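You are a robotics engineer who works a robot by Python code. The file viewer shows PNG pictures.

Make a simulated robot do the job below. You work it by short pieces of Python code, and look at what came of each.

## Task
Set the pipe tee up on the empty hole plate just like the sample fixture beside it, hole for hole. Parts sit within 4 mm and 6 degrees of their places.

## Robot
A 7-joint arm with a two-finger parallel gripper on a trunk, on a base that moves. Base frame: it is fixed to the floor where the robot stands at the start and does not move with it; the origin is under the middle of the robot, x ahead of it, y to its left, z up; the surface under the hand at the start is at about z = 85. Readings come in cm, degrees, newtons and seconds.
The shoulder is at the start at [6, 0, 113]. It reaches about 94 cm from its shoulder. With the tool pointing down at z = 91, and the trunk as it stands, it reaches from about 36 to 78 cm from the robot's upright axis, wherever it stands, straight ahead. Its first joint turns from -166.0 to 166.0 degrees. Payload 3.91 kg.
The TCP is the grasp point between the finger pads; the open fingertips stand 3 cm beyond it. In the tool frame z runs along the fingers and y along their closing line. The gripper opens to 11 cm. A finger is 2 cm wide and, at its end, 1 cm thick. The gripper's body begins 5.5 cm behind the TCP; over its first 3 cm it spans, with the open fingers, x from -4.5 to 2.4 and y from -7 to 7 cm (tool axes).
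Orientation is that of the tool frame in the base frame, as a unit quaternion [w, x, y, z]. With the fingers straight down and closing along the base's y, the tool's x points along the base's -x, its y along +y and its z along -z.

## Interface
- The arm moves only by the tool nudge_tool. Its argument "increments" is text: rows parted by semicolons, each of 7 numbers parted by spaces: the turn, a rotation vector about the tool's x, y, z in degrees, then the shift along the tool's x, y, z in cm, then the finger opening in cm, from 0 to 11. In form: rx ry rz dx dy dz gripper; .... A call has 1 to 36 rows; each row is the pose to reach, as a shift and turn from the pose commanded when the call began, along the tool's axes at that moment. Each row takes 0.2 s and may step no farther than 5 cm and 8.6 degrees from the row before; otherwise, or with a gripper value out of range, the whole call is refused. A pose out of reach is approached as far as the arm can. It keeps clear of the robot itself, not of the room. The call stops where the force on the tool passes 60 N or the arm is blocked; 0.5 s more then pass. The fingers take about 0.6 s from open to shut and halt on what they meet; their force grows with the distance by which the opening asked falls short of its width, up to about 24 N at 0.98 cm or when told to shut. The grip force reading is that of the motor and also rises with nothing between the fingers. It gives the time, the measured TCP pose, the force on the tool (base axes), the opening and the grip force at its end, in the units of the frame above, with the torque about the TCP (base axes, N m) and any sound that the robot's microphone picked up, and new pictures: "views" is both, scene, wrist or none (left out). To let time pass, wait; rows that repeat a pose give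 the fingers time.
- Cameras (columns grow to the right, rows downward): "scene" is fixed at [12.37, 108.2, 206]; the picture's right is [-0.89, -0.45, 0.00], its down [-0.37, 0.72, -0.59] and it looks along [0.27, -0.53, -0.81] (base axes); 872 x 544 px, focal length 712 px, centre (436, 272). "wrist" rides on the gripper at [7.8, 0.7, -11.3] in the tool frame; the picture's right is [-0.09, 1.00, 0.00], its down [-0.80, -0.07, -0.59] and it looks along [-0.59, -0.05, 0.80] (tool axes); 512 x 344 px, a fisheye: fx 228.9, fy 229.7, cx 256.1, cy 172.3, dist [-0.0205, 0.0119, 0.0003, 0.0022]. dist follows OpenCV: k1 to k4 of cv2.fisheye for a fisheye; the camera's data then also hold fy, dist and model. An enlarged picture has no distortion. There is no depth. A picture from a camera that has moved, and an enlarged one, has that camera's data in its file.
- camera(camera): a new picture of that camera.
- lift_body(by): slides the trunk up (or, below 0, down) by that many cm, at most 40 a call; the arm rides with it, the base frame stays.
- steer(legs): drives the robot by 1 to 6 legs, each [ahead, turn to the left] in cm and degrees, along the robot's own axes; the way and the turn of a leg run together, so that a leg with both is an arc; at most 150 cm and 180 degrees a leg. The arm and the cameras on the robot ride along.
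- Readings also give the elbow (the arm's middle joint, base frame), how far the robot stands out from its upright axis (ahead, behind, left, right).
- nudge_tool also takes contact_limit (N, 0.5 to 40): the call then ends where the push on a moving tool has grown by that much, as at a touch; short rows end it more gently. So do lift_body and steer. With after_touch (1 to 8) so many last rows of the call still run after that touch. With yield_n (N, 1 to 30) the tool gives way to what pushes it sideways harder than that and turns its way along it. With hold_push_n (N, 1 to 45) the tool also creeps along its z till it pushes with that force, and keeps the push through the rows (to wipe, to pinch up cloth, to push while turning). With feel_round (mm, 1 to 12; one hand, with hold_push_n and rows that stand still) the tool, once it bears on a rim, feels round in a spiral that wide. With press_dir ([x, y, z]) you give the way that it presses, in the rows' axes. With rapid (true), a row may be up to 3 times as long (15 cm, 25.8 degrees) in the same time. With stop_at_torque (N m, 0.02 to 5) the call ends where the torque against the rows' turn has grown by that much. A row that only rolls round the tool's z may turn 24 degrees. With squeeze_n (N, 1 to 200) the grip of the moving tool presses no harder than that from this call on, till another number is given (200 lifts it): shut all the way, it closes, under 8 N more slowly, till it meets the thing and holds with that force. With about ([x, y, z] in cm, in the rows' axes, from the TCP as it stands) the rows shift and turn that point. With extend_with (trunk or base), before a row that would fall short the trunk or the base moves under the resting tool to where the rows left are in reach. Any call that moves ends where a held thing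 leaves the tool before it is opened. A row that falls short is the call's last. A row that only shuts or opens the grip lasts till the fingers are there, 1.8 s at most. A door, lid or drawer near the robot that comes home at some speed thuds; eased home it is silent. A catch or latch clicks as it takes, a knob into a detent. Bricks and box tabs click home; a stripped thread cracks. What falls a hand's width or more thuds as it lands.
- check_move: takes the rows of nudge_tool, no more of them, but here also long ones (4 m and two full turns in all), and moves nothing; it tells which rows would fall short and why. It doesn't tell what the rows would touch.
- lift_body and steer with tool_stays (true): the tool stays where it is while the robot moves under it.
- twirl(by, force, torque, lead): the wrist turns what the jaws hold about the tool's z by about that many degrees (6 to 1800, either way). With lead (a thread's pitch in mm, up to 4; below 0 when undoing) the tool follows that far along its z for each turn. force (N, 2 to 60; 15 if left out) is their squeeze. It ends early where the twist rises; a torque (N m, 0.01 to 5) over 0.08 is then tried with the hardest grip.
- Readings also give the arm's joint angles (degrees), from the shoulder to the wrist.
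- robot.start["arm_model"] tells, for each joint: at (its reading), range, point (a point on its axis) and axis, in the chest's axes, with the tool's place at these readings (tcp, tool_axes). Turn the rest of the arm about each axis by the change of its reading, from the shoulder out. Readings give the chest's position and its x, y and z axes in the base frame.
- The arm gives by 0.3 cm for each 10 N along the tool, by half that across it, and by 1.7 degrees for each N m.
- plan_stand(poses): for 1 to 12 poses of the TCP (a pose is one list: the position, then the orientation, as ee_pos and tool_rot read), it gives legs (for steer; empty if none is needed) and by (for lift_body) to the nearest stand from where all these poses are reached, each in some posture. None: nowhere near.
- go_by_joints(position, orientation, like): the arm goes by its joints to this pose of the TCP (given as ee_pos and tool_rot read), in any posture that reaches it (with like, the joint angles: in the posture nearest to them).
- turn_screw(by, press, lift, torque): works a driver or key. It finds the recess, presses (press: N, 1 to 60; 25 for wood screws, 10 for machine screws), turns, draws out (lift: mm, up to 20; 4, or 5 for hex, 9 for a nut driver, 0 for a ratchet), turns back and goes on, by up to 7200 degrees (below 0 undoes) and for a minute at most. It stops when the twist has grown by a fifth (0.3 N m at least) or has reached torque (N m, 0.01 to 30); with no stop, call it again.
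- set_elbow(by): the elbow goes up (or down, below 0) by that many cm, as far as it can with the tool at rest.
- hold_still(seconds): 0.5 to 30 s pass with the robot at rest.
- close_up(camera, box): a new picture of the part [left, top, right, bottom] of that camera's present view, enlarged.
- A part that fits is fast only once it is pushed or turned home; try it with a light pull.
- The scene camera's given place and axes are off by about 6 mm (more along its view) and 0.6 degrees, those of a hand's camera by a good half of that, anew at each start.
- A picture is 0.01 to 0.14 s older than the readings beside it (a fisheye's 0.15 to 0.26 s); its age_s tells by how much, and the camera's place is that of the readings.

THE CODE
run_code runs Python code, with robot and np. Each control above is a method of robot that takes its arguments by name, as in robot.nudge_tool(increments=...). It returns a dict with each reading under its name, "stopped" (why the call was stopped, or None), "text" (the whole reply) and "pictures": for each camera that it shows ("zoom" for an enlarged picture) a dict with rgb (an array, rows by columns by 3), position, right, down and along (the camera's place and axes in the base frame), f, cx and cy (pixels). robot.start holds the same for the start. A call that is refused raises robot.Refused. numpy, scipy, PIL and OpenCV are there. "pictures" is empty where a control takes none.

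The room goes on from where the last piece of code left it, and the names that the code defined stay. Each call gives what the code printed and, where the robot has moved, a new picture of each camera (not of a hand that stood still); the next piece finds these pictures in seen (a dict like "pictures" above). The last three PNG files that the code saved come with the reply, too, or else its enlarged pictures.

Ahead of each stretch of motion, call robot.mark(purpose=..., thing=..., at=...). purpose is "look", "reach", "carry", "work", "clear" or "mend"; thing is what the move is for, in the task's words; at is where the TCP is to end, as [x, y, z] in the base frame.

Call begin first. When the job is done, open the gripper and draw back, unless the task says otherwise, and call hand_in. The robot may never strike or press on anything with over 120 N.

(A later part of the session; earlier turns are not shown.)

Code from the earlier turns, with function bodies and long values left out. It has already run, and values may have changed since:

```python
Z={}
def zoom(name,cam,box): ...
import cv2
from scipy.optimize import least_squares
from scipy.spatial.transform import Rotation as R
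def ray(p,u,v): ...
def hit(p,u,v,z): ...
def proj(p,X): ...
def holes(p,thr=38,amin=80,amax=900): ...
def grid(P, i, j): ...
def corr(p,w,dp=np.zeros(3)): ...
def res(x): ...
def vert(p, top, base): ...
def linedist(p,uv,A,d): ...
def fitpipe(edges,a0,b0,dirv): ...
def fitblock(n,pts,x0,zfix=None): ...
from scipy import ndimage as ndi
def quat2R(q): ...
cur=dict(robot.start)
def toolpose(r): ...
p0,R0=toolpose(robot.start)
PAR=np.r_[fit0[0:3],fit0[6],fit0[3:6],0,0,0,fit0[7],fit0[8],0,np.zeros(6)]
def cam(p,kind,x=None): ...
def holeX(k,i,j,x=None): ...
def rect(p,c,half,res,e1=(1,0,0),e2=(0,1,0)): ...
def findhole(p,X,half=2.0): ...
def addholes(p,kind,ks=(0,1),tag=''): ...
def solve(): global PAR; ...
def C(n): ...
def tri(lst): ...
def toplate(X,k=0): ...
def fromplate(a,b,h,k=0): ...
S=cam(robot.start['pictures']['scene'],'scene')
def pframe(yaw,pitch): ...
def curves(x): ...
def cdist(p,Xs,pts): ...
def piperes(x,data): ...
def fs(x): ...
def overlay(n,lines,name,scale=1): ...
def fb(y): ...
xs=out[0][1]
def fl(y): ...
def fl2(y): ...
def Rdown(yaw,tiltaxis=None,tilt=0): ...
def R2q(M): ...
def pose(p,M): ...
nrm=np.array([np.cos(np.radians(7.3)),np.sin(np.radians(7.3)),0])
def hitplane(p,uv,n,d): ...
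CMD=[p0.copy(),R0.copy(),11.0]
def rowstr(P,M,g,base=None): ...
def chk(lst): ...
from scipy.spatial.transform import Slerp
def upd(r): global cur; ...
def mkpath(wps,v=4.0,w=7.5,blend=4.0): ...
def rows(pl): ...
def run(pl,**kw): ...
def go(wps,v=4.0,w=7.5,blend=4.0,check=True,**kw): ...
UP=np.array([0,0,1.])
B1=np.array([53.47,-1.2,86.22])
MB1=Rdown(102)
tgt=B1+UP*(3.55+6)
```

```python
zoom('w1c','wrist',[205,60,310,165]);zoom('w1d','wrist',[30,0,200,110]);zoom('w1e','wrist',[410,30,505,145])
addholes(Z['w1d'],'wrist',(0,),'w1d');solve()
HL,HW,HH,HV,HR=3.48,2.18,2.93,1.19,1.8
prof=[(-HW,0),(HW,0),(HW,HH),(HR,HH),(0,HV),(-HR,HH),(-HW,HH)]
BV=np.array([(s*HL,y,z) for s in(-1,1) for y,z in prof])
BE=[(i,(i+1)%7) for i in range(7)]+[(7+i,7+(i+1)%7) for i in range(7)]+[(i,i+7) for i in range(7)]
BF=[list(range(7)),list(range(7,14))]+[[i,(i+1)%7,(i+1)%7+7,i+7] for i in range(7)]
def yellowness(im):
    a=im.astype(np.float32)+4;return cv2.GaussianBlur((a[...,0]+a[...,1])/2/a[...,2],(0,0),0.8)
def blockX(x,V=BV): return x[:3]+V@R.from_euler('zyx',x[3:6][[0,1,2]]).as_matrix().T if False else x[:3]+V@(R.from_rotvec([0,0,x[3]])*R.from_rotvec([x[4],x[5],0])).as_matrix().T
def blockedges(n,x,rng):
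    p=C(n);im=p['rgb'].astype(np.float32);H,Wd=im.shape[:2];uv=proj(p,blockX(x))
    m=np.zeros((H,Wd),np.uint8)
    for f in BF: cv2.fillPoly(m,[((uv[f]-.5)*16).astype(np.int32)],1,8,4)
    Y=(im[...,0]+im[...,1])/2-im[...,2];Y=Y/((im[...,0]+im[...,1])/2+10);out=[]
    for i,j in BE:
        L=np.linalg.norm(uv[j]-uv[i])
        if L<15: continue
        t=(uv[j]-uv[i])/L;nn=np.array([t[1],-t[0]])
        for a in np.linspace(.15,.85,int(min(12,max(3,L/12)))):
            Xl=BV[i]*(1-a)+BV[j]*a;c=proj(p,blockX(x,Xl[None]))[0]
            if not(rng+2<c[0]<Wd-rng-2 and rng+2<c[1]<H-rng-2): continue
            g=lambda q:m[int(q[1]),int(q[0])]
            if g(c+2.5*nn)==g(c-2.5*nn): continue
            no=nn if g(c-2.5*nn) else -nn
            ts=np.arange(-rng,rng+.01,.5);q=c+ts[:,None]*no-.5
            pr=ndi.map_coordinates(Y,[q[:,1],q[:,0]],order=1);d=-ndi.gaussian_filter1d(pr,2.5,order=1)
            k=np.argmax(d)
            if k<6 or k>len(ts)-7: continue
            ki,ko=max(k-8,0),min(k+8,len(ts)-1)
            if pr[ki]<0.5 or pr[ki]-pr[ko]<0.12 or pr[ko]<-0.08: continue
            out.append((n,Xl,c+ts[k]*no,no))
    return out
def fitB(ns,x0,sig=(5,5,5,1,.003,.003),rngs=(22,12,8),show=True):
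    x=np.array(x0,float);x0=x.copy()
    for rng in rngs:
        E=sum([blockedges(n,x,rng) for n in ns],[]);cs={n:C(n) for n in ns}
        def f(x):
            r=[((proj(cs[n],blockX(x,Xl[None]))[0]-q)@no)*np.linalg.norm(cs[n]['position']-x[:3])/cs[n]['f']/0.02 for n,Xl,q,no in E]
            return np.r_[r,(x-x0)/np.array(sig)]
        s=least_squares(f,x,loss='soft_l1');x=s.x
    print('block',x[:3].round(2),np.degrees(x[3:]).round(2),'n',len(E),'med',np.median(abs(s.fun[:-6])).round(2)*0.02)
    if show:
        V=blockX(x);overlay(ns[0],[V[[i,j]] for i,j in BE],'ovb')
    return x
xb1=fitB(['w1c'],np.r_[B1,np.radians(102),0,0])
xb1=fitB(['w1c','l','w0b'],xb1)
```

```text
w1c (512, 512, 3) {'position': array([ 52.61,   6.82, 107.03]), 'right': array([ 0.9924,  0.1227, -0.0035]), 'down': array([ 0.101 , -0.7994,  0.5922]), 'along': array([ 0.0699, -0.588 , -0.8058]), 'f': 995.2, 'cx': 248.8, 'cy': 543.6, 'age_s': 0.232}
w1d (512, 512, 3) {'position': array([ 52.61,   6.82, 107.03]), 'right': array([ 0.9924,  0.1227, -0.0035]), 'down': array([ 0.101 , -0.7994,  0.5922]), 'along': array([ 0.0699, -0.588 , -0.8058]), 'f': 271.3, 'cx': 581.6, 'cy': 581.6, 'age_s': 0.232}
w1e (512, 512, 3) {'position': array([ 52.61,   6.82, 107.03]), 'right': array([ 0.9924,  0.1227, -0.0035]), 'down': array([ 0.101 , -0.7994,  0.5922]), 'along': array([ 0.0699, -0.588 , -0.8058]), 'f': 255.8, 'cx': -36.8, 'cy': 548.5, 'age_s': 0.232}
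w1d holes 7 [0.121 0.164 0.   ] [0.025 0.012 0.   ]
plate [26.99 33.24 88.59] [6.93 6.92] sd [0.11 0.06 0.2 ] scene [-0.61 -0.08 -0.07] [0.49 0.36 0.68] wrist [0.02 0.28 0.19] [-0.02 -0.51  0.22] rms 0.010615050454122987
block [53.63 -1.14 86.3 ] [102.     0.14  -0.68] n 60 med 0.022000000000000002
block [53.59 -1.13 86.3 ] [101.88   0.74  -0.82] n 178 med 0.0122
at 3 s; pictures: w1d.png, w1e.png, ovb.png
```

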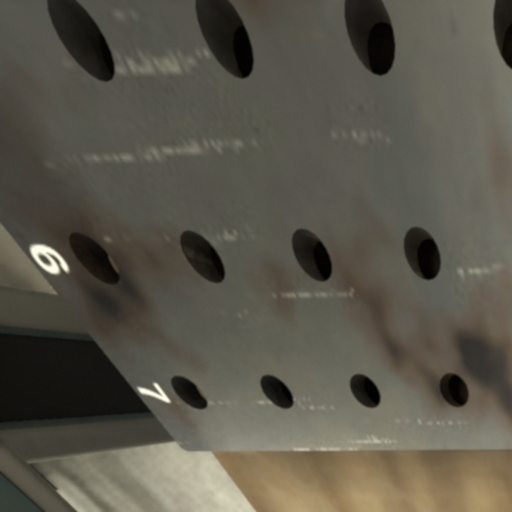

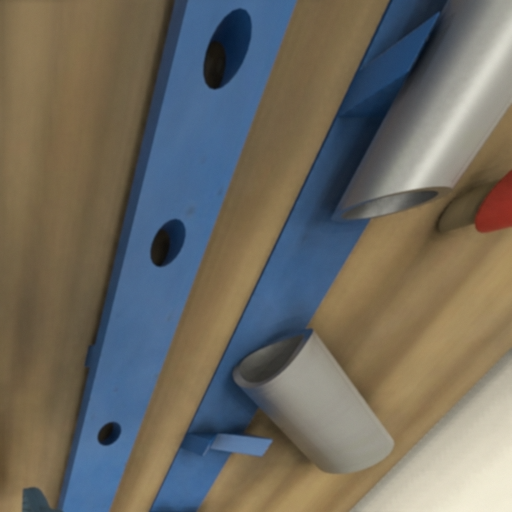

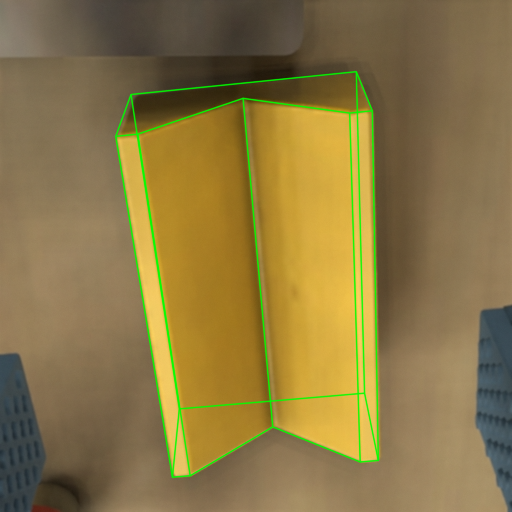

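```python
G=xb1[:3]+UP*3.65;M=Rdown(np.degrees(xb1[3]))
robot.mark(purpose='reach',thing='V block',at=G.tolist())
pl=mkpath([(G,M,6.0)],v=2.5)+[(G,M,0)]
run(pl)
def inhand(x):
    Rb=(R.from_rotvec([0,0,x[3]])*R.from_rotvec([x[4],x[5],0])).as_matrix()
    P,M=toolpose(cur);return M.T@(x[:3]-P),M.T@Rb
zoom('w2','wrist',[185,85,325,205])
x=fitB(['w2'],xb1,sig=(.3,.3,.3,.05,.02,.02));print(inhand(x))
```

```text
t 5.5 p [53.53, -1.17, 90.01] rot [ 0.     0.632  0.775 -0.002] F [-0.6, -0.1, 0.2] M [0.01, -0.01, -0.02] w 0.0 18.9 J [-5.4, 40.9, -8.6, 111.0, 11.2, 29.0, 67.4] chest [0.09, -0.02, 112.92] stopped None
w2 (512, 512, 3) {'position': array([ 52.65,   6.75, 101.23]), 'right': array([ 0.9935,  0.1139, -0.0023]), 'down': array([ 0.0928, -0.7975,  0.5961]), 'along': array([ 0.066 , -0.5925, -0.8029]), 'f': 766.0, 'cx': 260.2, 'cy': 358.3, 'age_s': 0.233}
block [53.81 -0.99 86.26] [105.31   0.86  -0.77] n 5 med 0.0044
(array([0.12512889, 0.32296779, 3.75212655]), array([[ 0.9977931 , -0.06468754, -0.01498196],
       [-0.06449845, -0.99783599,  0.01277868],
       [-0.01577616, -0.01178416, -0.9998061 ]]))
at 5 s; pictures: scene, wrist, w2.png, ovb.png
```

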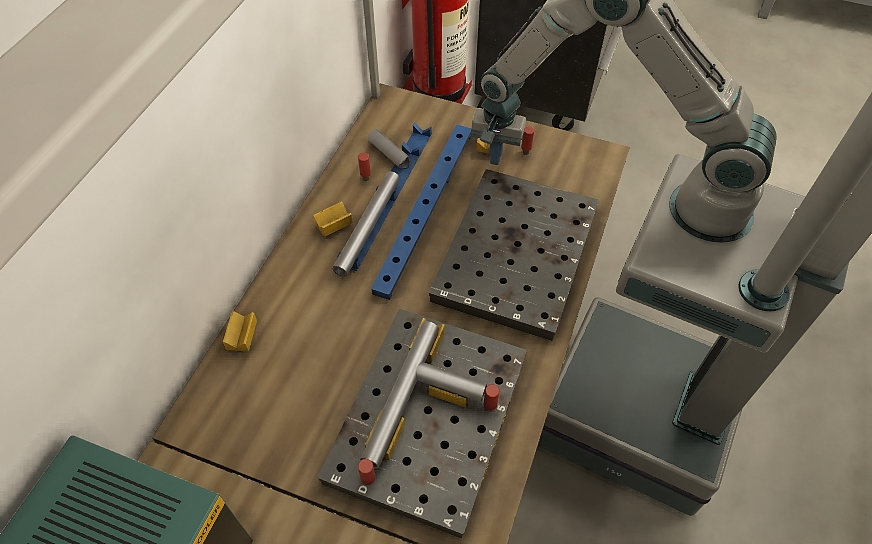

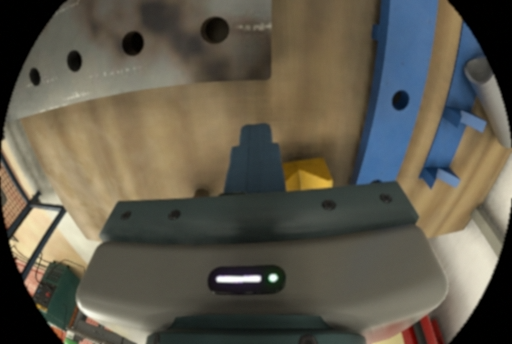

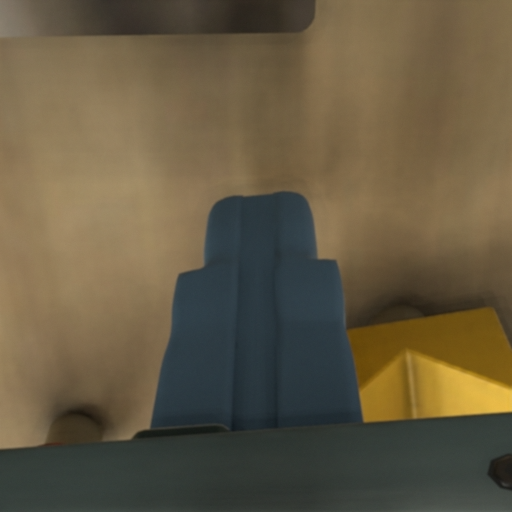

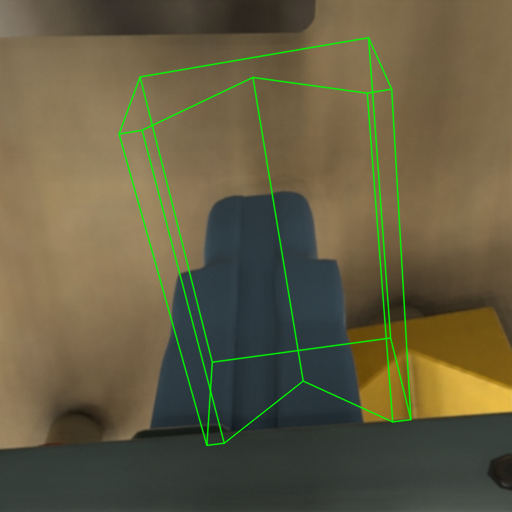

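```python
print(cur['text'])
zoom('t','scene',[450,105,550,175]);zoom('w2b','wrist',[270,140,360,205])
x0=np.r_[hit(C('w2'),408,349,86.3+HV),0,0,0];print(x0, hit(C('w2'),493,308,86.3))
```

```text
clock: 5.5
ee_pos: [53.53, -1.17, 90.01]
tool_rot: [0.0, 0.632, 0.775, -0.002]
force: [-0.6, -0.1, 0.2]
moment: [0.01, -0.01, -0.02]
grip_width: 0.0
finger_force: 18.9
joint angles: [-5.4, 40.9, -8.6, 111.0, 11.2, 29.0, 67.4]
elbow: [33.58, 2.13, 139.33]
joints allow a turn about the tool's z of: [150.0, -300.0]
trunk travel left (down, up): [-57.5, 3.5]
robot x, y, heading: [-0.05, -0.03, 0.0]
stands out: [59.5, 25.0, 26.7, 25.8]
chest position: [0.09, -0.02, 112.92]
chest axes: [[1.0, 0.0, -0.0001], [0.0, 1.0, -0.0002], [0.0001, 0.0002, 1.0]]
t (544, 872, 3) {'position': array([ 12.37, 108.2 , 206.  ]), 'right': array([-0.891 , -0.4539,  0.    ]), 'down': array([-0.3666,  0.7197, -0.5896]), 'along': array([ 0.2676, -0.5254, -0.8077]), 'f': 5534.9, 'cx': -61.4, 'cy': 1297.8, 'age_s': 0.095}
w2b (512, 512, 3) {'position': array([ 52.65,   6.75, 101.23]), 'right': array([ 0.9935,  0.1139, -0.0023]), 'down': array([ 0.0928, -0.7975,  0.5961]), 'along': array([ 0.066 , -0.5925, -0.8029]), 'f': 1182.7, 'cx': -72.3, 'cy': 254.5, 'age_s': 0.233}
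[56.91514402 -3.1369202  87.49        0.          0.          0.        ] [58.97161995 -2.59753328 86.3       ]
at 5 s; pictures: t.png, w2b.png
```

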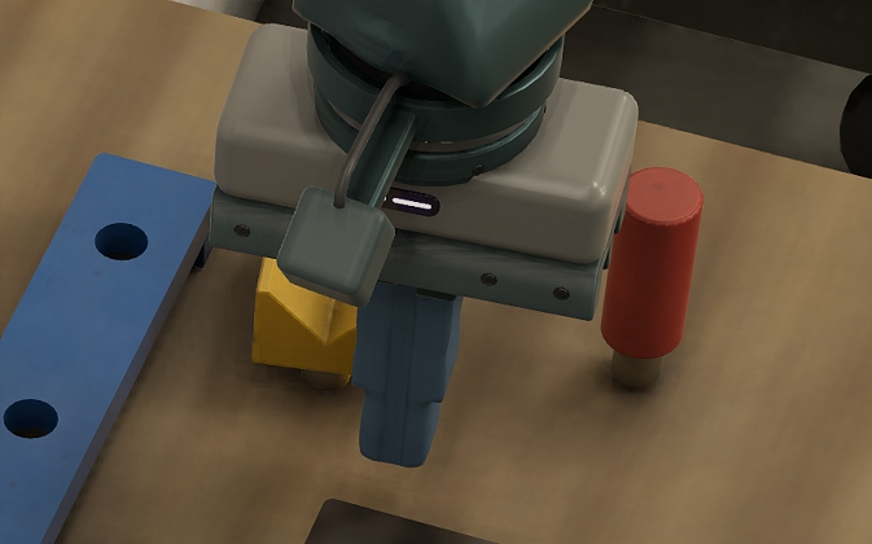

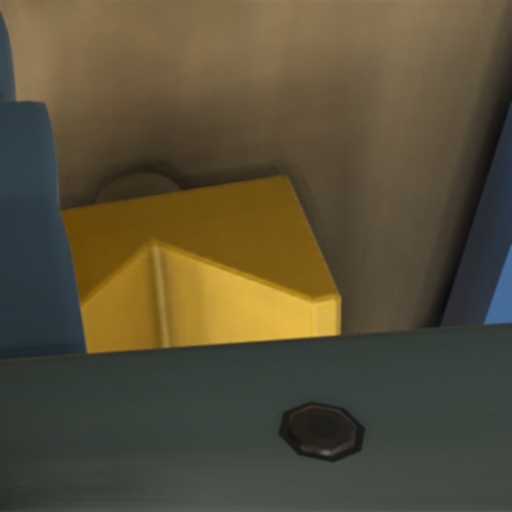

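```python
xg=np.r_[57.5,-6.55,86.3,np.radians(101),0,0]
G=xg[:3]+UP*3.65;M=Rdown(101.5)
robot.mark(purpose='mend',thing='V block',at=G.tolist())
go([(CMD[0]+UP*4.5,CMD[1],2.5),(G+UP*4.5,M,6.4)],v=2.5,blend=2)
zoom('w3','wrist',[200,65,315,180]);zoom('w3b','wrist',[150,20,420,200])
xb1=fitB(['w3'],xg,rngs=(40,22,12,8))
```

```text
t 7.0 p [57.47, -6.67, 94.4] rot [0.002 0.632 0.775 0.003] F [0.2, -0.7, -0.5] M [-0.01, -0.01, 0.02] w 6.38 0.1 J [0.1, 39.9, -9.9, 102.2, 10.4, 38.5, 62.6] chest [0.09, -0.04, 112.92] stopped None
w3 (512, 512, 3) {'position': array([ 56.49,   1.08, 105.68]), 'right': array([0.9935, 0.114 , 0.0053]), 'down': array([ 0.0886, -0.7994,  0.5942]), 'along': array([ 0.072 , -0.5898, -0.8044]), 'f': 917.0, 'cx': 249.3, 'cy': 478.6, 'age_s': 0.209}
w3b (512, 512, 3) {'position': array([ 56.49,   1.08, 105.68]), 'right': array([0.9935, 0.114 , 0.0053]), 'down': array([ 0.0886, -0.7994,  0.5942]), 'along': array([ 0.072 , -0.5898, -0.8044]), 'f': 299.8, 'cx': 182.3, 'cy': 386.2, 'age_s': 0.209}
block [58.07 -6.99 86.32] [107.29   0.12  -0.46] n 63 med 0.0172
at 7 s; pictures: scene, wrist, w3.png, w3b.png, ovb.png
```

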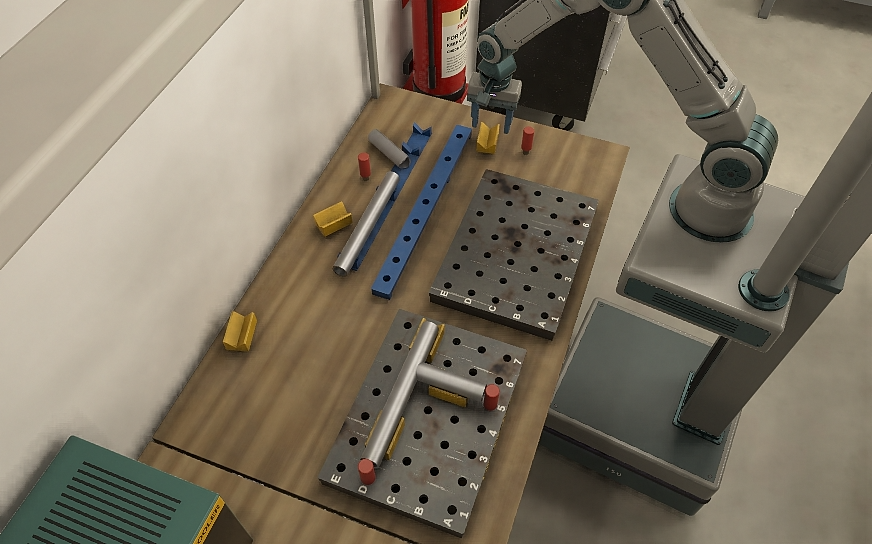

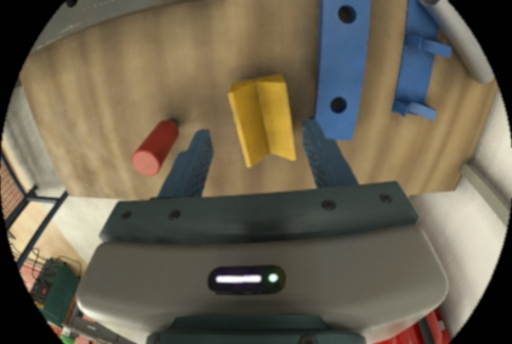

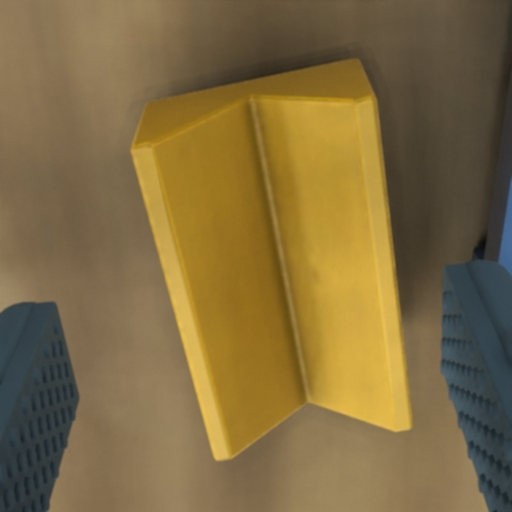

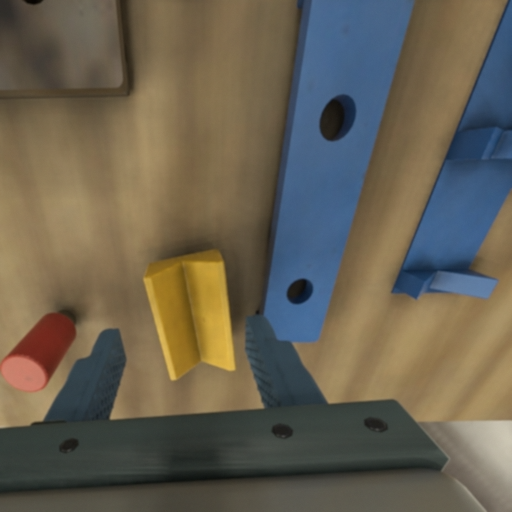

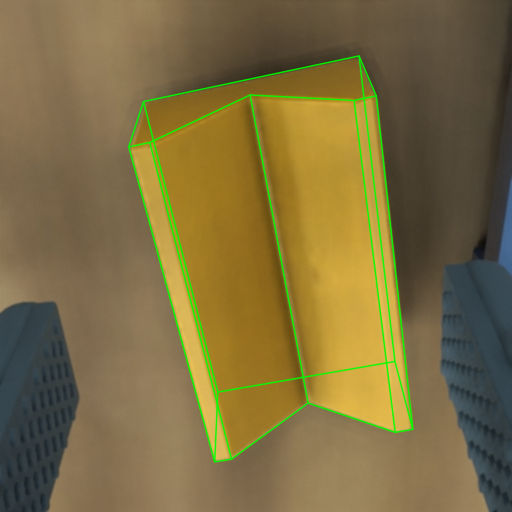

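```python
X,e=tri([('w3b',(299,291)),('b',(43,163))]);print('rail hole',X.round(2),e)
for uv in [(266,310),(282,170),(300,40)]: print(hit(C('w3b'),*uv,X[2]).round(2))
```

```text
rail hole [64.45 -4.77 87.17] [np.float64(0.003), np.float64(0.003)]
[62.74 -6.2  87.17]
[61.55  1.06 87.17]
[60.97  5.4  87.17]
at 7 s; pictures: none, as the robot has not moved
```

```python
G=np.r_[xb1[:2],86.3+3.65];M=Rdown(np.degrees(xb1[3]))
robot.mark(purpose='mend',thing='V block',at=G.tolist())
go([(G+UP*2.8,M,5.7),(G,M,5.6)],v=2.0,blend=1)
zoom('w4','wrist',[185,85,325,205])
x=fitB(['w4'],xb1,sig=(.3,.3,.1,.05,.005,.005));print(inhand(x))
if np.linalg.norm(inhand(x)[0][:2])<0.4:
    run([(CMD[0],CMD[1],0)])
    zoom('w4','wrist',[185,85,325,205])
    x=fitB(['w4'],x,sig=(.3,.3,.3,.05,.02,.02));print(inhand(x))
```

```text
t 8.4 p [58.1, -6.96, 89.99] rot [ 0.     0.593  0.806 -0.001] F [-0.4, 0.6, -0.8] M [0.05, 0.04, -0.02] w 5.61 0.1 J [1.8, 45.5, -7.9, 100.1, 9.6, 35.1, 57.5] chest [0.1, -0.03, 112.92] stopped None
w4 (512, 512, 3) {'position': array([ 56.58,   0.85, 101.2 ]), 'right': array([ 0.9772,  0.2121, -0.0017]), 'down': array([ 0.1715, -0.7853,  0.5949]), 'along': array([ 0.1249, -0.5816, -0.8038]), 'f': 766.0, 'cx': 260.2, 'cy': 358.3, 'age_s': 0.202}
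block [58.07 -6.68 86.17] [107.22  -0.1   -0.9 ] n 65 med 0.0154
(array([0.28028874, 0.06381501, 3.82198454]), array([[ 0.99985607,  0.0016912 , -0.01688131],
       [ 0.00163468, -0.99999302, -0.00336119],
       [-0.01688687,  0.00333311, -0.99985185]]))
t 9.3 p [58.05, -6.98, 90.0] rot [0.001 0.593 0.806 0.   ] F [-0.4, 1.0, 0.7] M [-0.09, -0.06, 0.02] w 4.37 23.8 J [1.7, 45.4, -7.9, 100.4, 9.6, 34.8, 57.5] chest [0.09, -0.03, 112.92] stopped None
w4 (512, 512, 3) {'position': array([ 56.49,   0.82, 101.23]), 'right': array([0.9771, 0.2131, 0.0001]), 'down': array([ 0.171 , -0.7843,  0.5965]), 'along': array([ 0.1272, -0.5828, -0.8027]), 'f': 766.0, 'cx': 260.2, 'cy': 358.3, 'age_s': 0.232}
block [58.08 -6.71 86.25] [107.59  -0.36  -1.65] n 54 med 0.0198
(array([0.2573659 , 0.10839794, 3.7494185 ]), array([[ 0.99952698, -0.00468785, -0.03039485],
       [-0.00484044, -0.99997604, -0.00494848],
       [-0.03037093,  0.00509327, -0.99952572]]))
at 9 s; pictures: scene, wrist, w4.png, ovb.png
```

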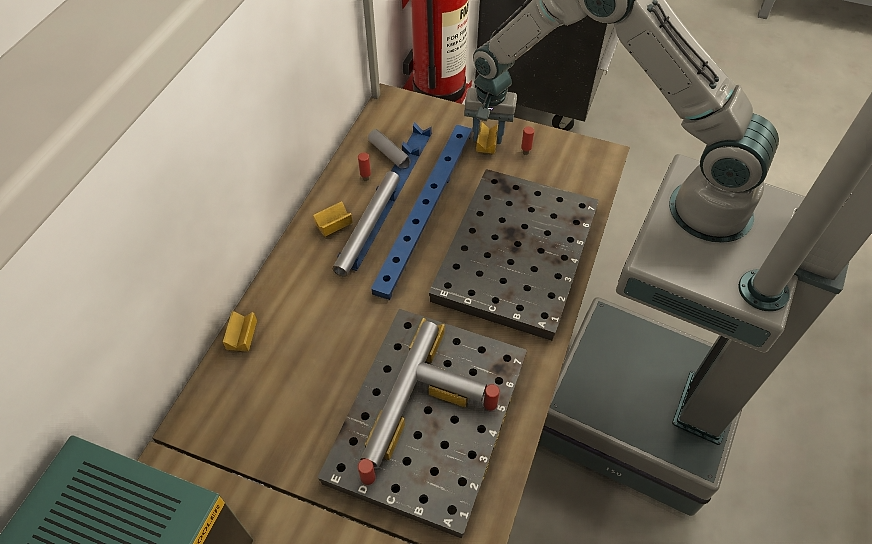

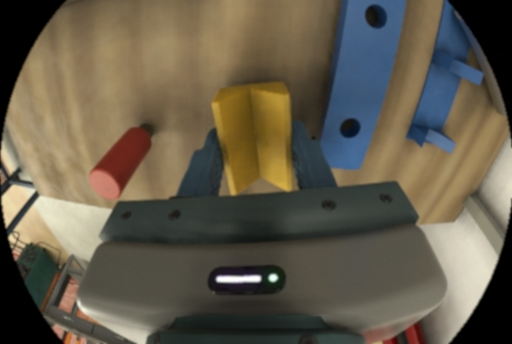

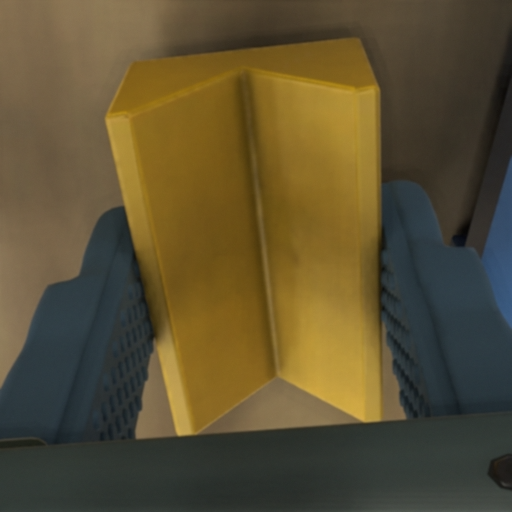

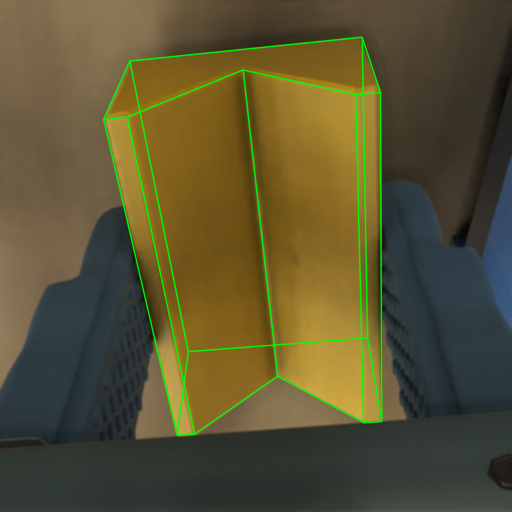

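```python
TH=np.degrees(PAR[2]);M=Rdown(TH+90)
off=np.array([0.2,0,3.78])
G=fromplate(15,7.5,0)-M@off
robot.mark(purpose='carry',thing='V block',at=G.tolist())
go([(CMD[0]+UP*7.5,CMD[1],0),(G+UP*5.5,M,0),(G+UP*2.0,M,0)],v=3.8,blend=3.5)
upd(robot.hold_still(seconds=0.5))
zoom('w5','wrist',[185,75,325,205]);zoom('w5b','wrist',[110,0,400,200])
uv=proj(S,G)[0];zoom('u','scene',[int(uv[0]-45),int(uv[1]-30),int(uv[0]+45),int(uv[1]+35)])
addholes(Z['w5b'],'wrist',(0,),'w5b')
```

```text
t 12.6 p [43.12, 27.31, 94.49] rot [-0.006  0.662  0.75  -0.002] F [0.1, 1.0, -2.4] M [0.01, 0.01, 0.01] w 4.37 23.4 J [-43.8, 34.0, -9.3, 114.1, 10.7, 32.9, 109.8] chest [0.09, -0.0, 112.93] stopped None
t 13.1 p [43.13, 27.27, 94.51] rot [-0.006  0.662  0.75  -0.002] F [0.0, 0.5, -1.9] M [0.01, 0.01, 0.0] w 4.37 24.0 J [-43.7, 34.0, -9.3, 114.1, 10.7, 32.9, 109.8] chest [0.1, -0.01, 112.93] stopped None
w5 (512, 512, 3) {'position': array([ 42.86,  35.22, 105.81]), 'right': array([ 0.9993,  0.0374, -0.011 ]), 'down': array([ 0.0367, -0.8068,  0.5896]), 'along': array([ 0.0131, -0.5896, -0.8077]), 'f': 755.6, 'cx': 260.1, 'cy': 377.4, 'age_s': 0.208}
w5b (512, 512, 3) {'position': array([ 42.86,  35.22, 105.81]), 'right': array([ 0.9993,  0.0374, -0.011 ]), 'down': array([ 0.0367, -0.8068,  0.5896]), 'along': array([ 0.0131, -0.5896, -0.8077]), 'f': 261.6, 'cx': 258.7, 'cy': 389.4, 'age_s': 0.208}
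u (544, 872, 3) {'position': array([ 12.37, 108.2 , 206.  ]), 'right': array([-0.891 , -0.4539,  0.    ]), 'down': array([-0.3666,  0.7197, -0.5896]), 'along': array([ 0.2676, -0.5254, -0.8077]), 'f': 5960.7, 'cx': 34.3, 'cy': 418.5, 'age_s': 0.103}
w5b holes 10 [0.12  0.082 0.   ] [0.013 0.032 0.   ]
at 13 s; pictures: scene, wrist, w5.png, w5b.png, u.png
```

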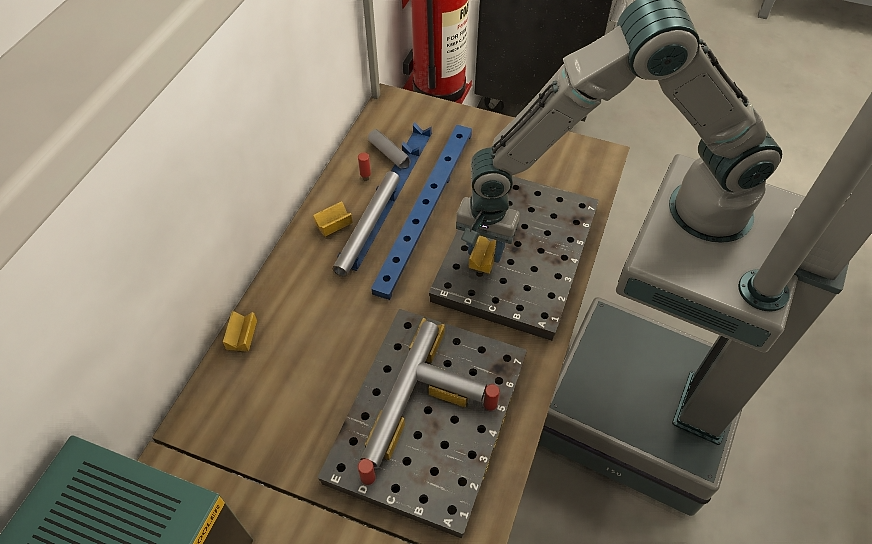

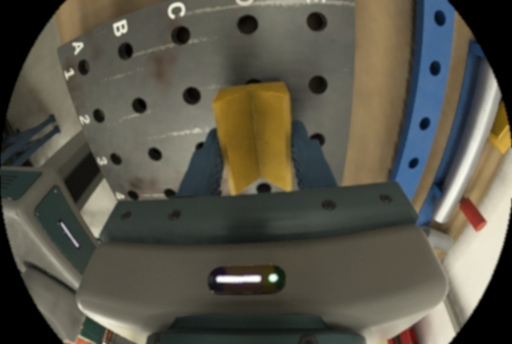

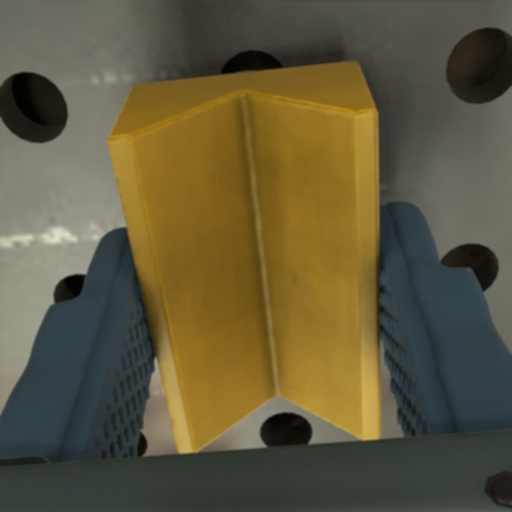

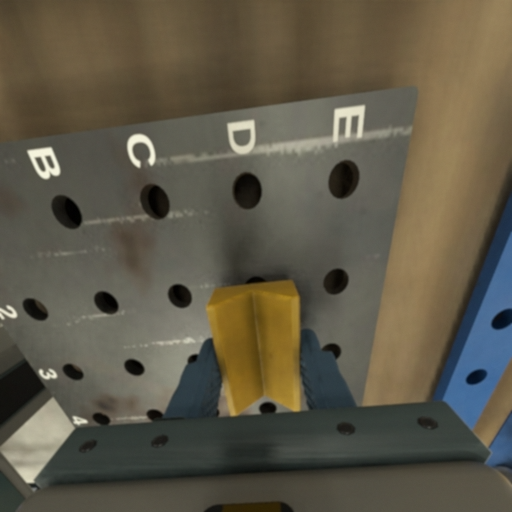

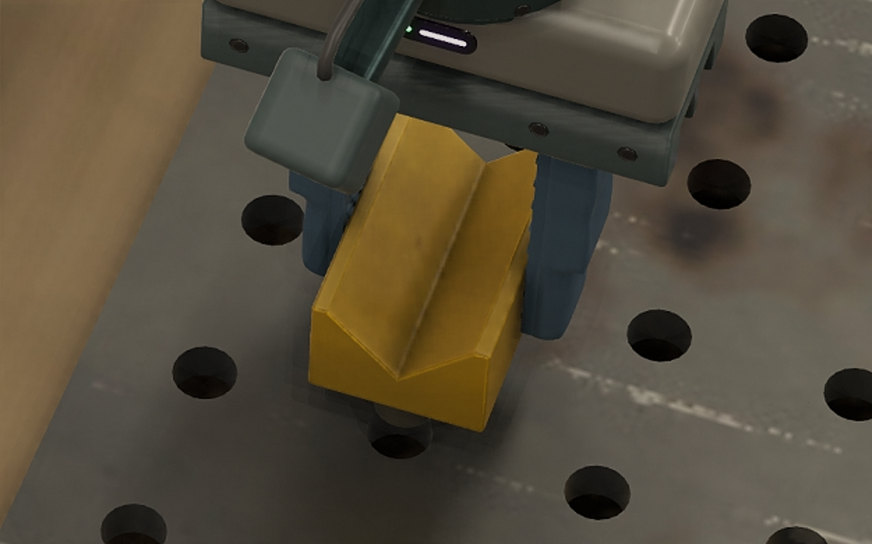

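```python
FIX={}
def C(n):
    q=cam(Z[n],'wrist' if n.startswith('w') else 'scene')
    if n in FIX: q=corr(q,FIX[n][3:],FIX[n][:3])
    return q
import io,contextlib
def qz(*a):
    with contextlib.redirect_stdout(io.StringIO()): return zoom(*a)
def localize(ns,others=(),ks=(0,),sp=0.5,sr=0.5):
    for n in ns: FIX.pop(n,None)
    L=[]
    for n in ns:
        q=C(n)
        for k in ks:
            for i in range(5):
                for j in range(7):
                    X=holeX(k,i,j);Y=findhole(q,X,1.6)
                    if Y is not None: L.append((q,X,proj(q,Y)[0]))
    def f(x): return np.r_[np.concatenate([(hit(corr(q,x[3:],x[:3]),*uv,X[2])-X)[:2]/0.015 for q,X,uv in L]),x[:3]/sp,x[3:]/np.radians(sr)]
    s=least_squares(f,np.zeros(6),loss='soft_l1')
    for n in list(ns)+list(others): FIX[n]=s.x
    print('localize',len(L),s.x[:3].round(2),np.degrees(s.x[3:]).round(2),'rms',(np.std(s.fun[:-6])*0.015).round(3));return s.x
localize(['w5b','w5'])
P,M=toolpose(cur)
x0=np.r_[P+M@off,np.radians(TH+90),0,0]
for ns in (['w5'],['u'],['u','w5']):
    x=fitB(ns,x0,sig=(.5,.5,.5,.05,.03,.03));print(toplate(x[:3]).round(2),np.degrees(x[3])-90-TH)
```

```text
localize 11 [-0.29 -0.09  0.06] [-0.03 -0.51 -0.05] rms 0.01
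block [42.77 27.55 90.81] [97.3  -0.05 -1.79] n 50 med 0.0098
[14.98  7.55  2.22] 0.3782921673469808
block [42.75 27.56 90.77] [97.56  1.02 -0.78] n 37 med 0.0068000000000000005
[14.96  7.54  2.18] 0.6350685385223009
block [42.76 27.53 90.75] [97.39  0.55 -0.61] n 81 med 0.013200000000000002
[14.97  7.57  2.16] 0.4680936661322441
at 13 s; pictures: ovb.png
```

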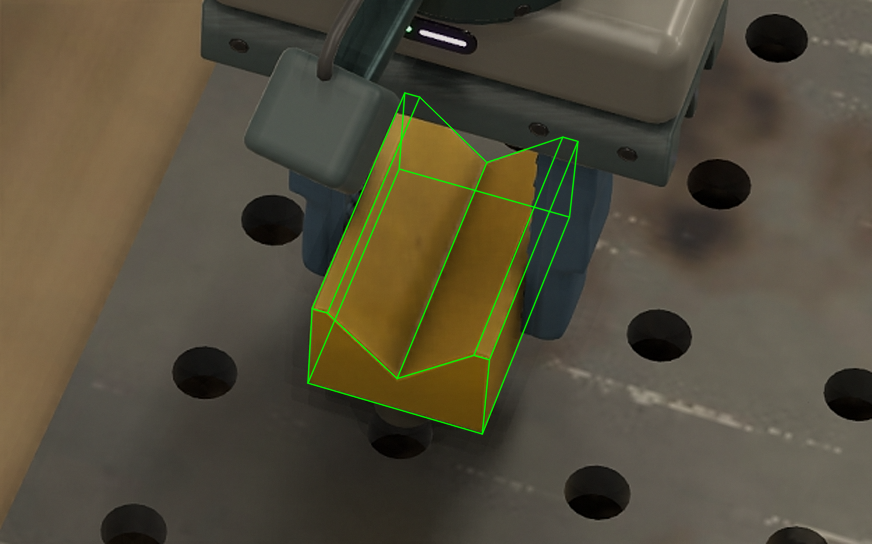

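```python
def Rblock(x): return (R.from_rotvec([0,0,x[3]])*R.from_rotvec([x[4],x[5],0])).as_matrix()
def tool_for(x,Xt,yaw,tiltgain=0.7):
    y=x.copy();y[3]=np.radians(yaw);y[4:]*=(1-tiltgain)
    D=Rblock(y)@Rblock(x).T
    return Xt+D@(CMD[0]-x[:3]),D@CMD[1]
Pt,Mt=tool_for(x,fromplate(15,7.5,0),TH+90)
print(Pt)
robot.mark(purpose='carry',thing='V block',at=Pt.tolist())
pl=[(Pt+UP*h,Mt,0) for h in (1.7,1.35,1.05,0.7,0.35,0.05,-0.2,-0.4)]
r=run(pl,contact_limit=10);print(r['text'])
qz('w5','wrist',[185,75,325,205]);qz('u','scene',[int(uv[0]-45),int(uv[1]-30),int(uv[0]+45),int(uv[1]+35)]);qz('w5b','wrist',[110,0,400,200])
localize(['w5b','w5'])
x=fitB(['u','w5'],np.r_[x[:3]+CMD[0]-P,x[3:]],sig=(.5,.5,.5,.05,.03,.03));print(toplate(x[:3]).round(2),np.degrees(x[3])-90-TH)
```

```text
[43.12256212 27.36936779 92.35731772]
t 15.5 p [43.09, 27.63, 92.34] rot [0.002 0.667 0.745 0.   ] F [0.6, -0.3, -3.2] M [-0.04, 0.01, -0.01] w 4.37 23.9 J [-44.7, 36.6, -9.7, 114.2, 11.0, 29.9, 111.0] chest [0.1, -0.01, 112.92] stopped stopped in row 8: the force on the tool changed by as much as was asked; the commanded pose now lies on the row's line, as far along as the tool got
clock: 15.5
ee_pos: [43.09, 27.63, 92.34]
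tool_rot: [0.002, 0.667, 0.745, 0.0]
force: [0.6, -0.3, -3.2]
moment: [-0.04, 0.01, -0.01]
grip_width: 4.37
finger_force: 23.9
joint angles: [-44.7, 36.6, -9.7, 114.2, 11.0, 29.9, 111.0]
elbow: [24.83, 17.6, 141.51]
joints allow a turn about the tool's z of: [110.0, -350.0]
trunk travel left (down, up): [-57.5, 3.5]
robot x, y, heading: [-0.05, -0.03, 0.0]
stands out: [48.8, 25.0, 37.8, 25.8]
chest position: [0.1, -0.01, 112.92]
chest axes: [[1.0, 0.0, -0.0002], [0.0, 1.0, -0.0002], [0.0002, 0.0002, 1.0]]
stopped in row 8: the force on the tool changed by as much as was asked; the commanded pose now lies on the row's line, as far along as the tool got
localize 8 [-0.14 -0.19  0.14] [ 0.27 -0.13 -0.06] rms 0.008
block [42.76 27.65 88.59] [96.3   0.32 -0.04] n 82 med 0.0126
[14.99  7.46  0.  ] -0.6208721218878459
at 16 s; pictures: scene, wrist, u.png, w5b.png, ovb.png
```

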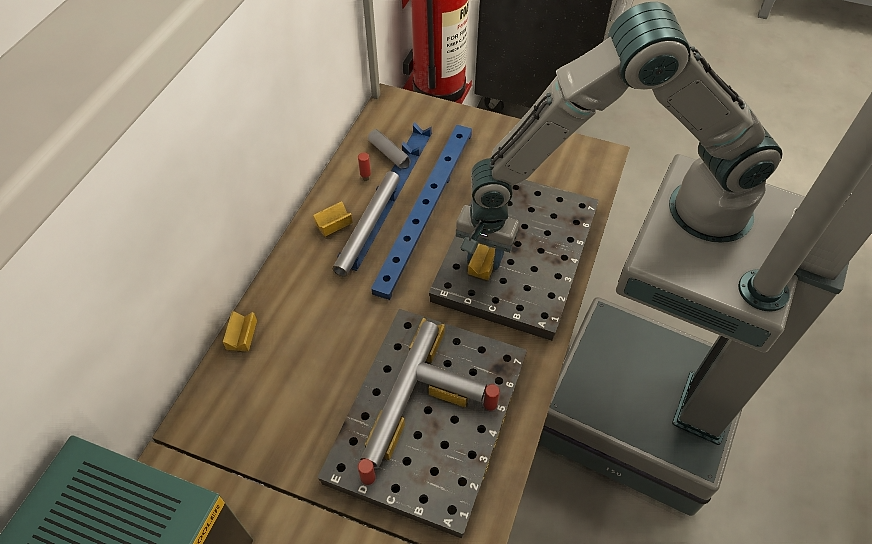

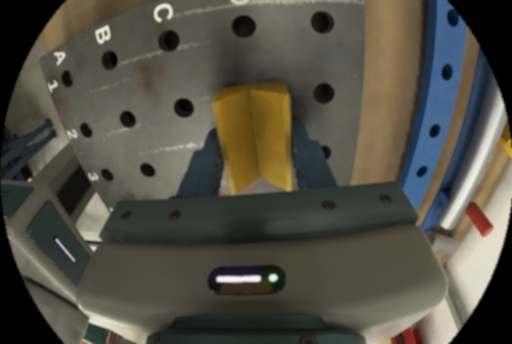

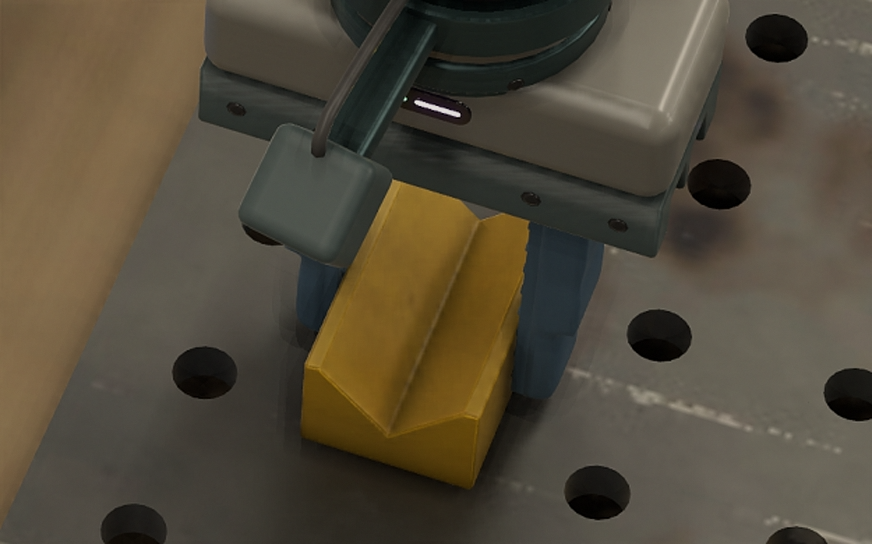

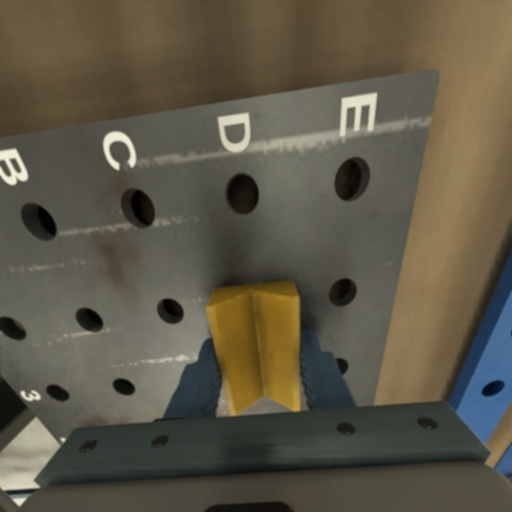

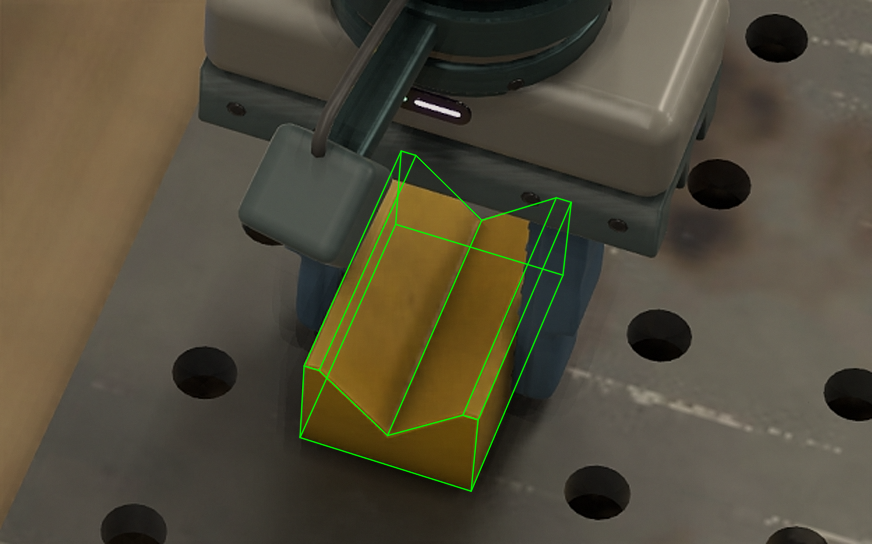

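```python
T=np.array([38,12,107.]);MT=Rdown(180)
robot.mark(purpose='clear',thing='V block',at=T.tolist())
pl=[(CMD[0],CMD[1],5.8)];CMD[2]=5.8
pl+=mkpath([(CMD[0]+UP*6,CMD[1],5.8),(T,MT,9)],v=3.8,blend=3)
print(robot.check_move(increments=rows(pl))['text'])
run(pl)
robot.mark(purpose='reach',thing='far V block',at=[24,12,107])
r=upd(robot.steer(legs=[[-14,0]]));print(r['robot x, y, heading'])
qz('w6','wrist',[60,0,460,200])
```

```text
every row is in reach
t 19.4 p [37.88, 11.88, 106.97] rot [ 0.001 -0.002  1.    -0.001] F [0.6, 0.3, 0.2] M [0.05, -0.01, -0.05] w 9.0 0.2 J [-20.7, 5.5, -0.1, 131.5, -0.2, 42.9, 20.5] chest [0.08, -0.02, 112.93] stopped None
t 20.9 p [24.08, 11.89, 107.01] rot [ 0.001 -0.002  1.    -0.001] F [0.0, 0.0, -0.2] M [-0.04, 0.01, -0.02] w 9.0 0.1 J [-20.7, 5.5, -0.1, 131.5, -0.2, 42.9, 20.6] chest [-13.87, 0.12, 113.08] stopped None
[-14.1, -0.03, -0.0]
at 21 s; pictures: scene, wrist, w6.png
```

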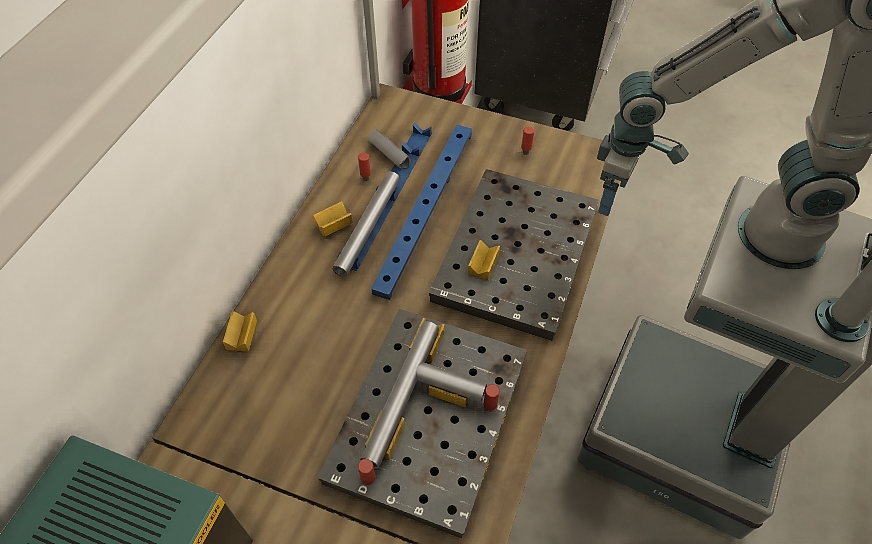

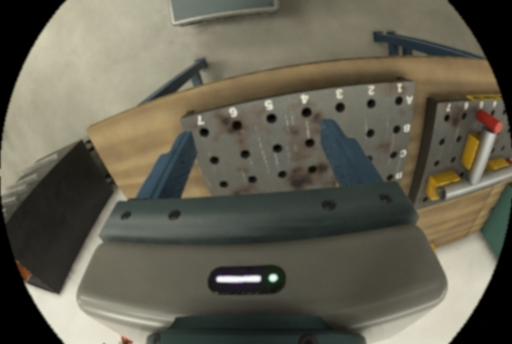

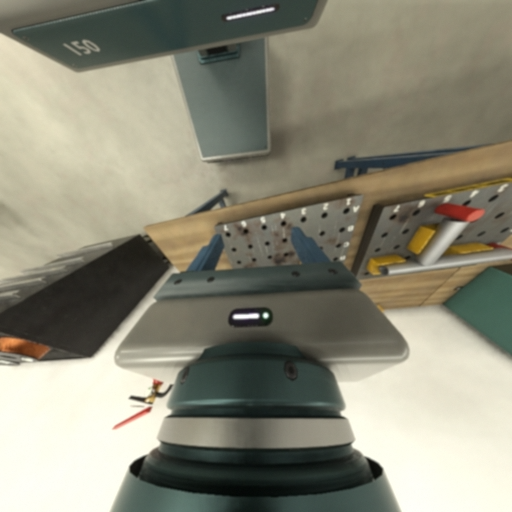

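```python
qz('w6a','wrist',[160,20,420,110]);qz('w6b','wrist',[360,20,450,80]);qz('w6c','wrist',[150,45,230,105])
def nt(X):
    a=PAR[2];return np.array([X[0]*np.cos(a)+X[1]*np.sin(a),-X[0]*np.sin(a)+X[1]*np.cos(a),X[2]])
Z['wraw']=seen['wrist']
for nm,uv,z in [('leg R foot',(203,62),0),('leg L foot',(378,36),0),('leg L2 foot',(376,41),0),('edge',(290,64),85),('edge',(200,87),85),('edge',(400,57),85),('edge floor',(290,64),0),('base',(172,24),25),('base',(277,11),25)]:
    print(nm,nt(hit(C('wraw'),*uv,z)).round(1))
```

```text
leg R foot [ 29.4 -20.4   0. ]
leg L foot [29.5 73.6  0. ]
leg L2 foot [32.3 72.1  0. ]
edge [24.2 14.  85. ]
edge [24.7  0.3 85. ]
edge [24.6 32.2 85. ]
edge floor [40.4 22.8  0. ]
base [  7.2 -21.7  25. ]
base [13.2 19.2 25. ]
at 21 s; pictures: w6a.png, w6b.png, w6c.png
```

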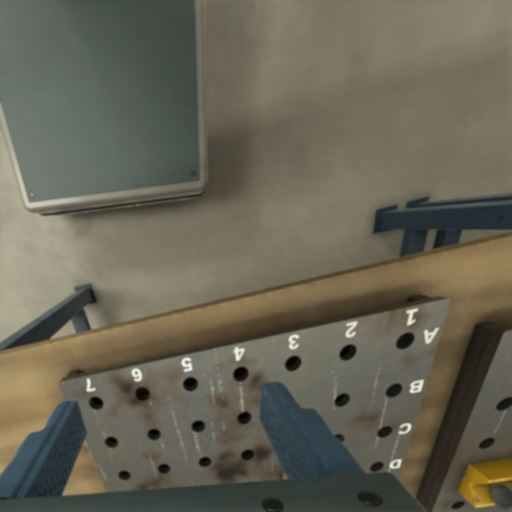

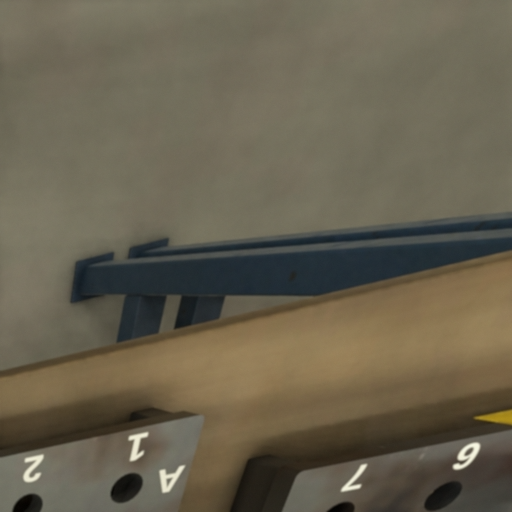

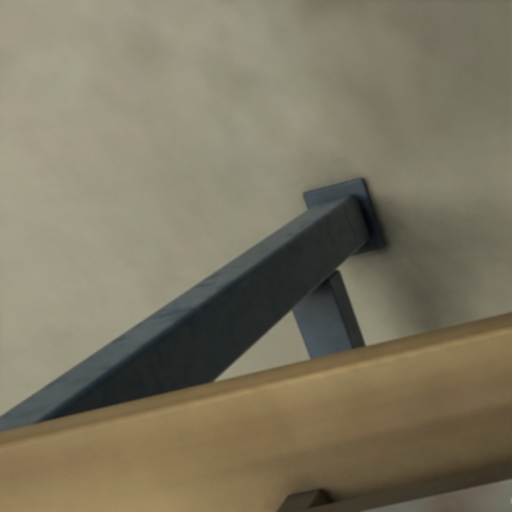

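```python
ZP=PAR[3];TH=np.degrees(PAR[2]);S=cam(robot.start['pictures']['scene'],'scene')
qz('k','scene',[305,195,365,245]);qz('d','scene',[210,305,270,358])
xb2=fitB(['k'],np.r_[76.85,31.2,86.25,np.radians(61.7),0,0],sig=(5,5,.01,1,.003,.003),show=False)
xb3=fitB(['d'],np.r_[77.6,63.3,86.25,np.radians(112.9),0,0],sig=(5,5,.01,1,.003,.003))
s=least_squares(fs,xs);xs=s.x;print(xs.round(2),np.degrees(xs[3:6]))
d,sd,u=pframe(xs[3],xs[4]);ear=-np.sin(xs[5])*sd+np.cos(xs[5])*u
pin2=hit(C('n'),417,140,92.3);print(pin2)
e3=np.array([np.cos(xb3[3]+np.pi/2),np.sin(xb3[3]+np.pi/2),0])
for N,Tt in [(6.5,24),(6.5,27),(6.5,30)]:
    sh=np.array([N+6,Tt,112.9]);o={}
    for tl in(15,20,25): o['b3_%d'%tl]=xb3[:3]+UP*.6+23.5*(np.cos(np.radians(tl))*UP+np.sin(np.radians(tl))*e3)
    o['b2']=xb2[:3]+UP*24.2;o['short']=xs[:3]+d*6.3+ear*23;o['pin2']=pin2+UP*20
    o['D67tilt']=fromplate(15-8,27.5,22.7);o['BC']=fromplate(7.5,20,24.2);o['A5']=fromplate(0,20,25.5);o['D1']=fromplate(15,0,25.5);o['run']=fromplate(15,15,26)
    print(N,Tt,{k:round(float(np.linalg.norm(nt(v)-sh)),1) for k,v in o.items()})
```

```text
block [76.89 31.17 86.25] [61.27  0.03  0.3 ] n 70 med 0.0204
block [77.62 63.21 86.25] [112.97  -0.1   -0.01] n 73 med 0.0106
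[82.84  4.09 86.69  2.74  0.03  0.37 12.01  0.6   0.44  1.37] [156.81170006   1.97341139  21.00973174]
[78.08747962 15.83234932 92.3       ]
6.5 24 {'b3_15': 72.0, 'b3_20': 70.0, 'b3_25': 68.2, 'b2': 67.7, 'short': 72.5, 'pin2': 69.2, 'D67tilt': 33.4, 'BC': 29.5, 'A5': 23.2, 'D1': 33.8, 'run': 34.6}
6.5 27 {'b3_15': 70.9, 'b3_20': 68.9, 'b3_25': 67.1, 'b2': 67.8, 'short': 73.4, 'pin2': 70.1, 'D67tilt': 35.4, 'BC': 31.0, 'A5': 25.2, 'D1': 33.4, 'run': 35.5}
6.5 30 {'b3_15': 69.9, 'b3_20': 67.9, 'b3_25': 66.1, 'b2': 68.1, 'short': 74.4, 'pin2': 71.0, 'D67tilt': 37.6, 'BC': 32.8, 'A5': 27.3, 'D1': 33.3, 'run': 36.7}
at 21 s; pictures: k.png, d.png, ovb.png
```

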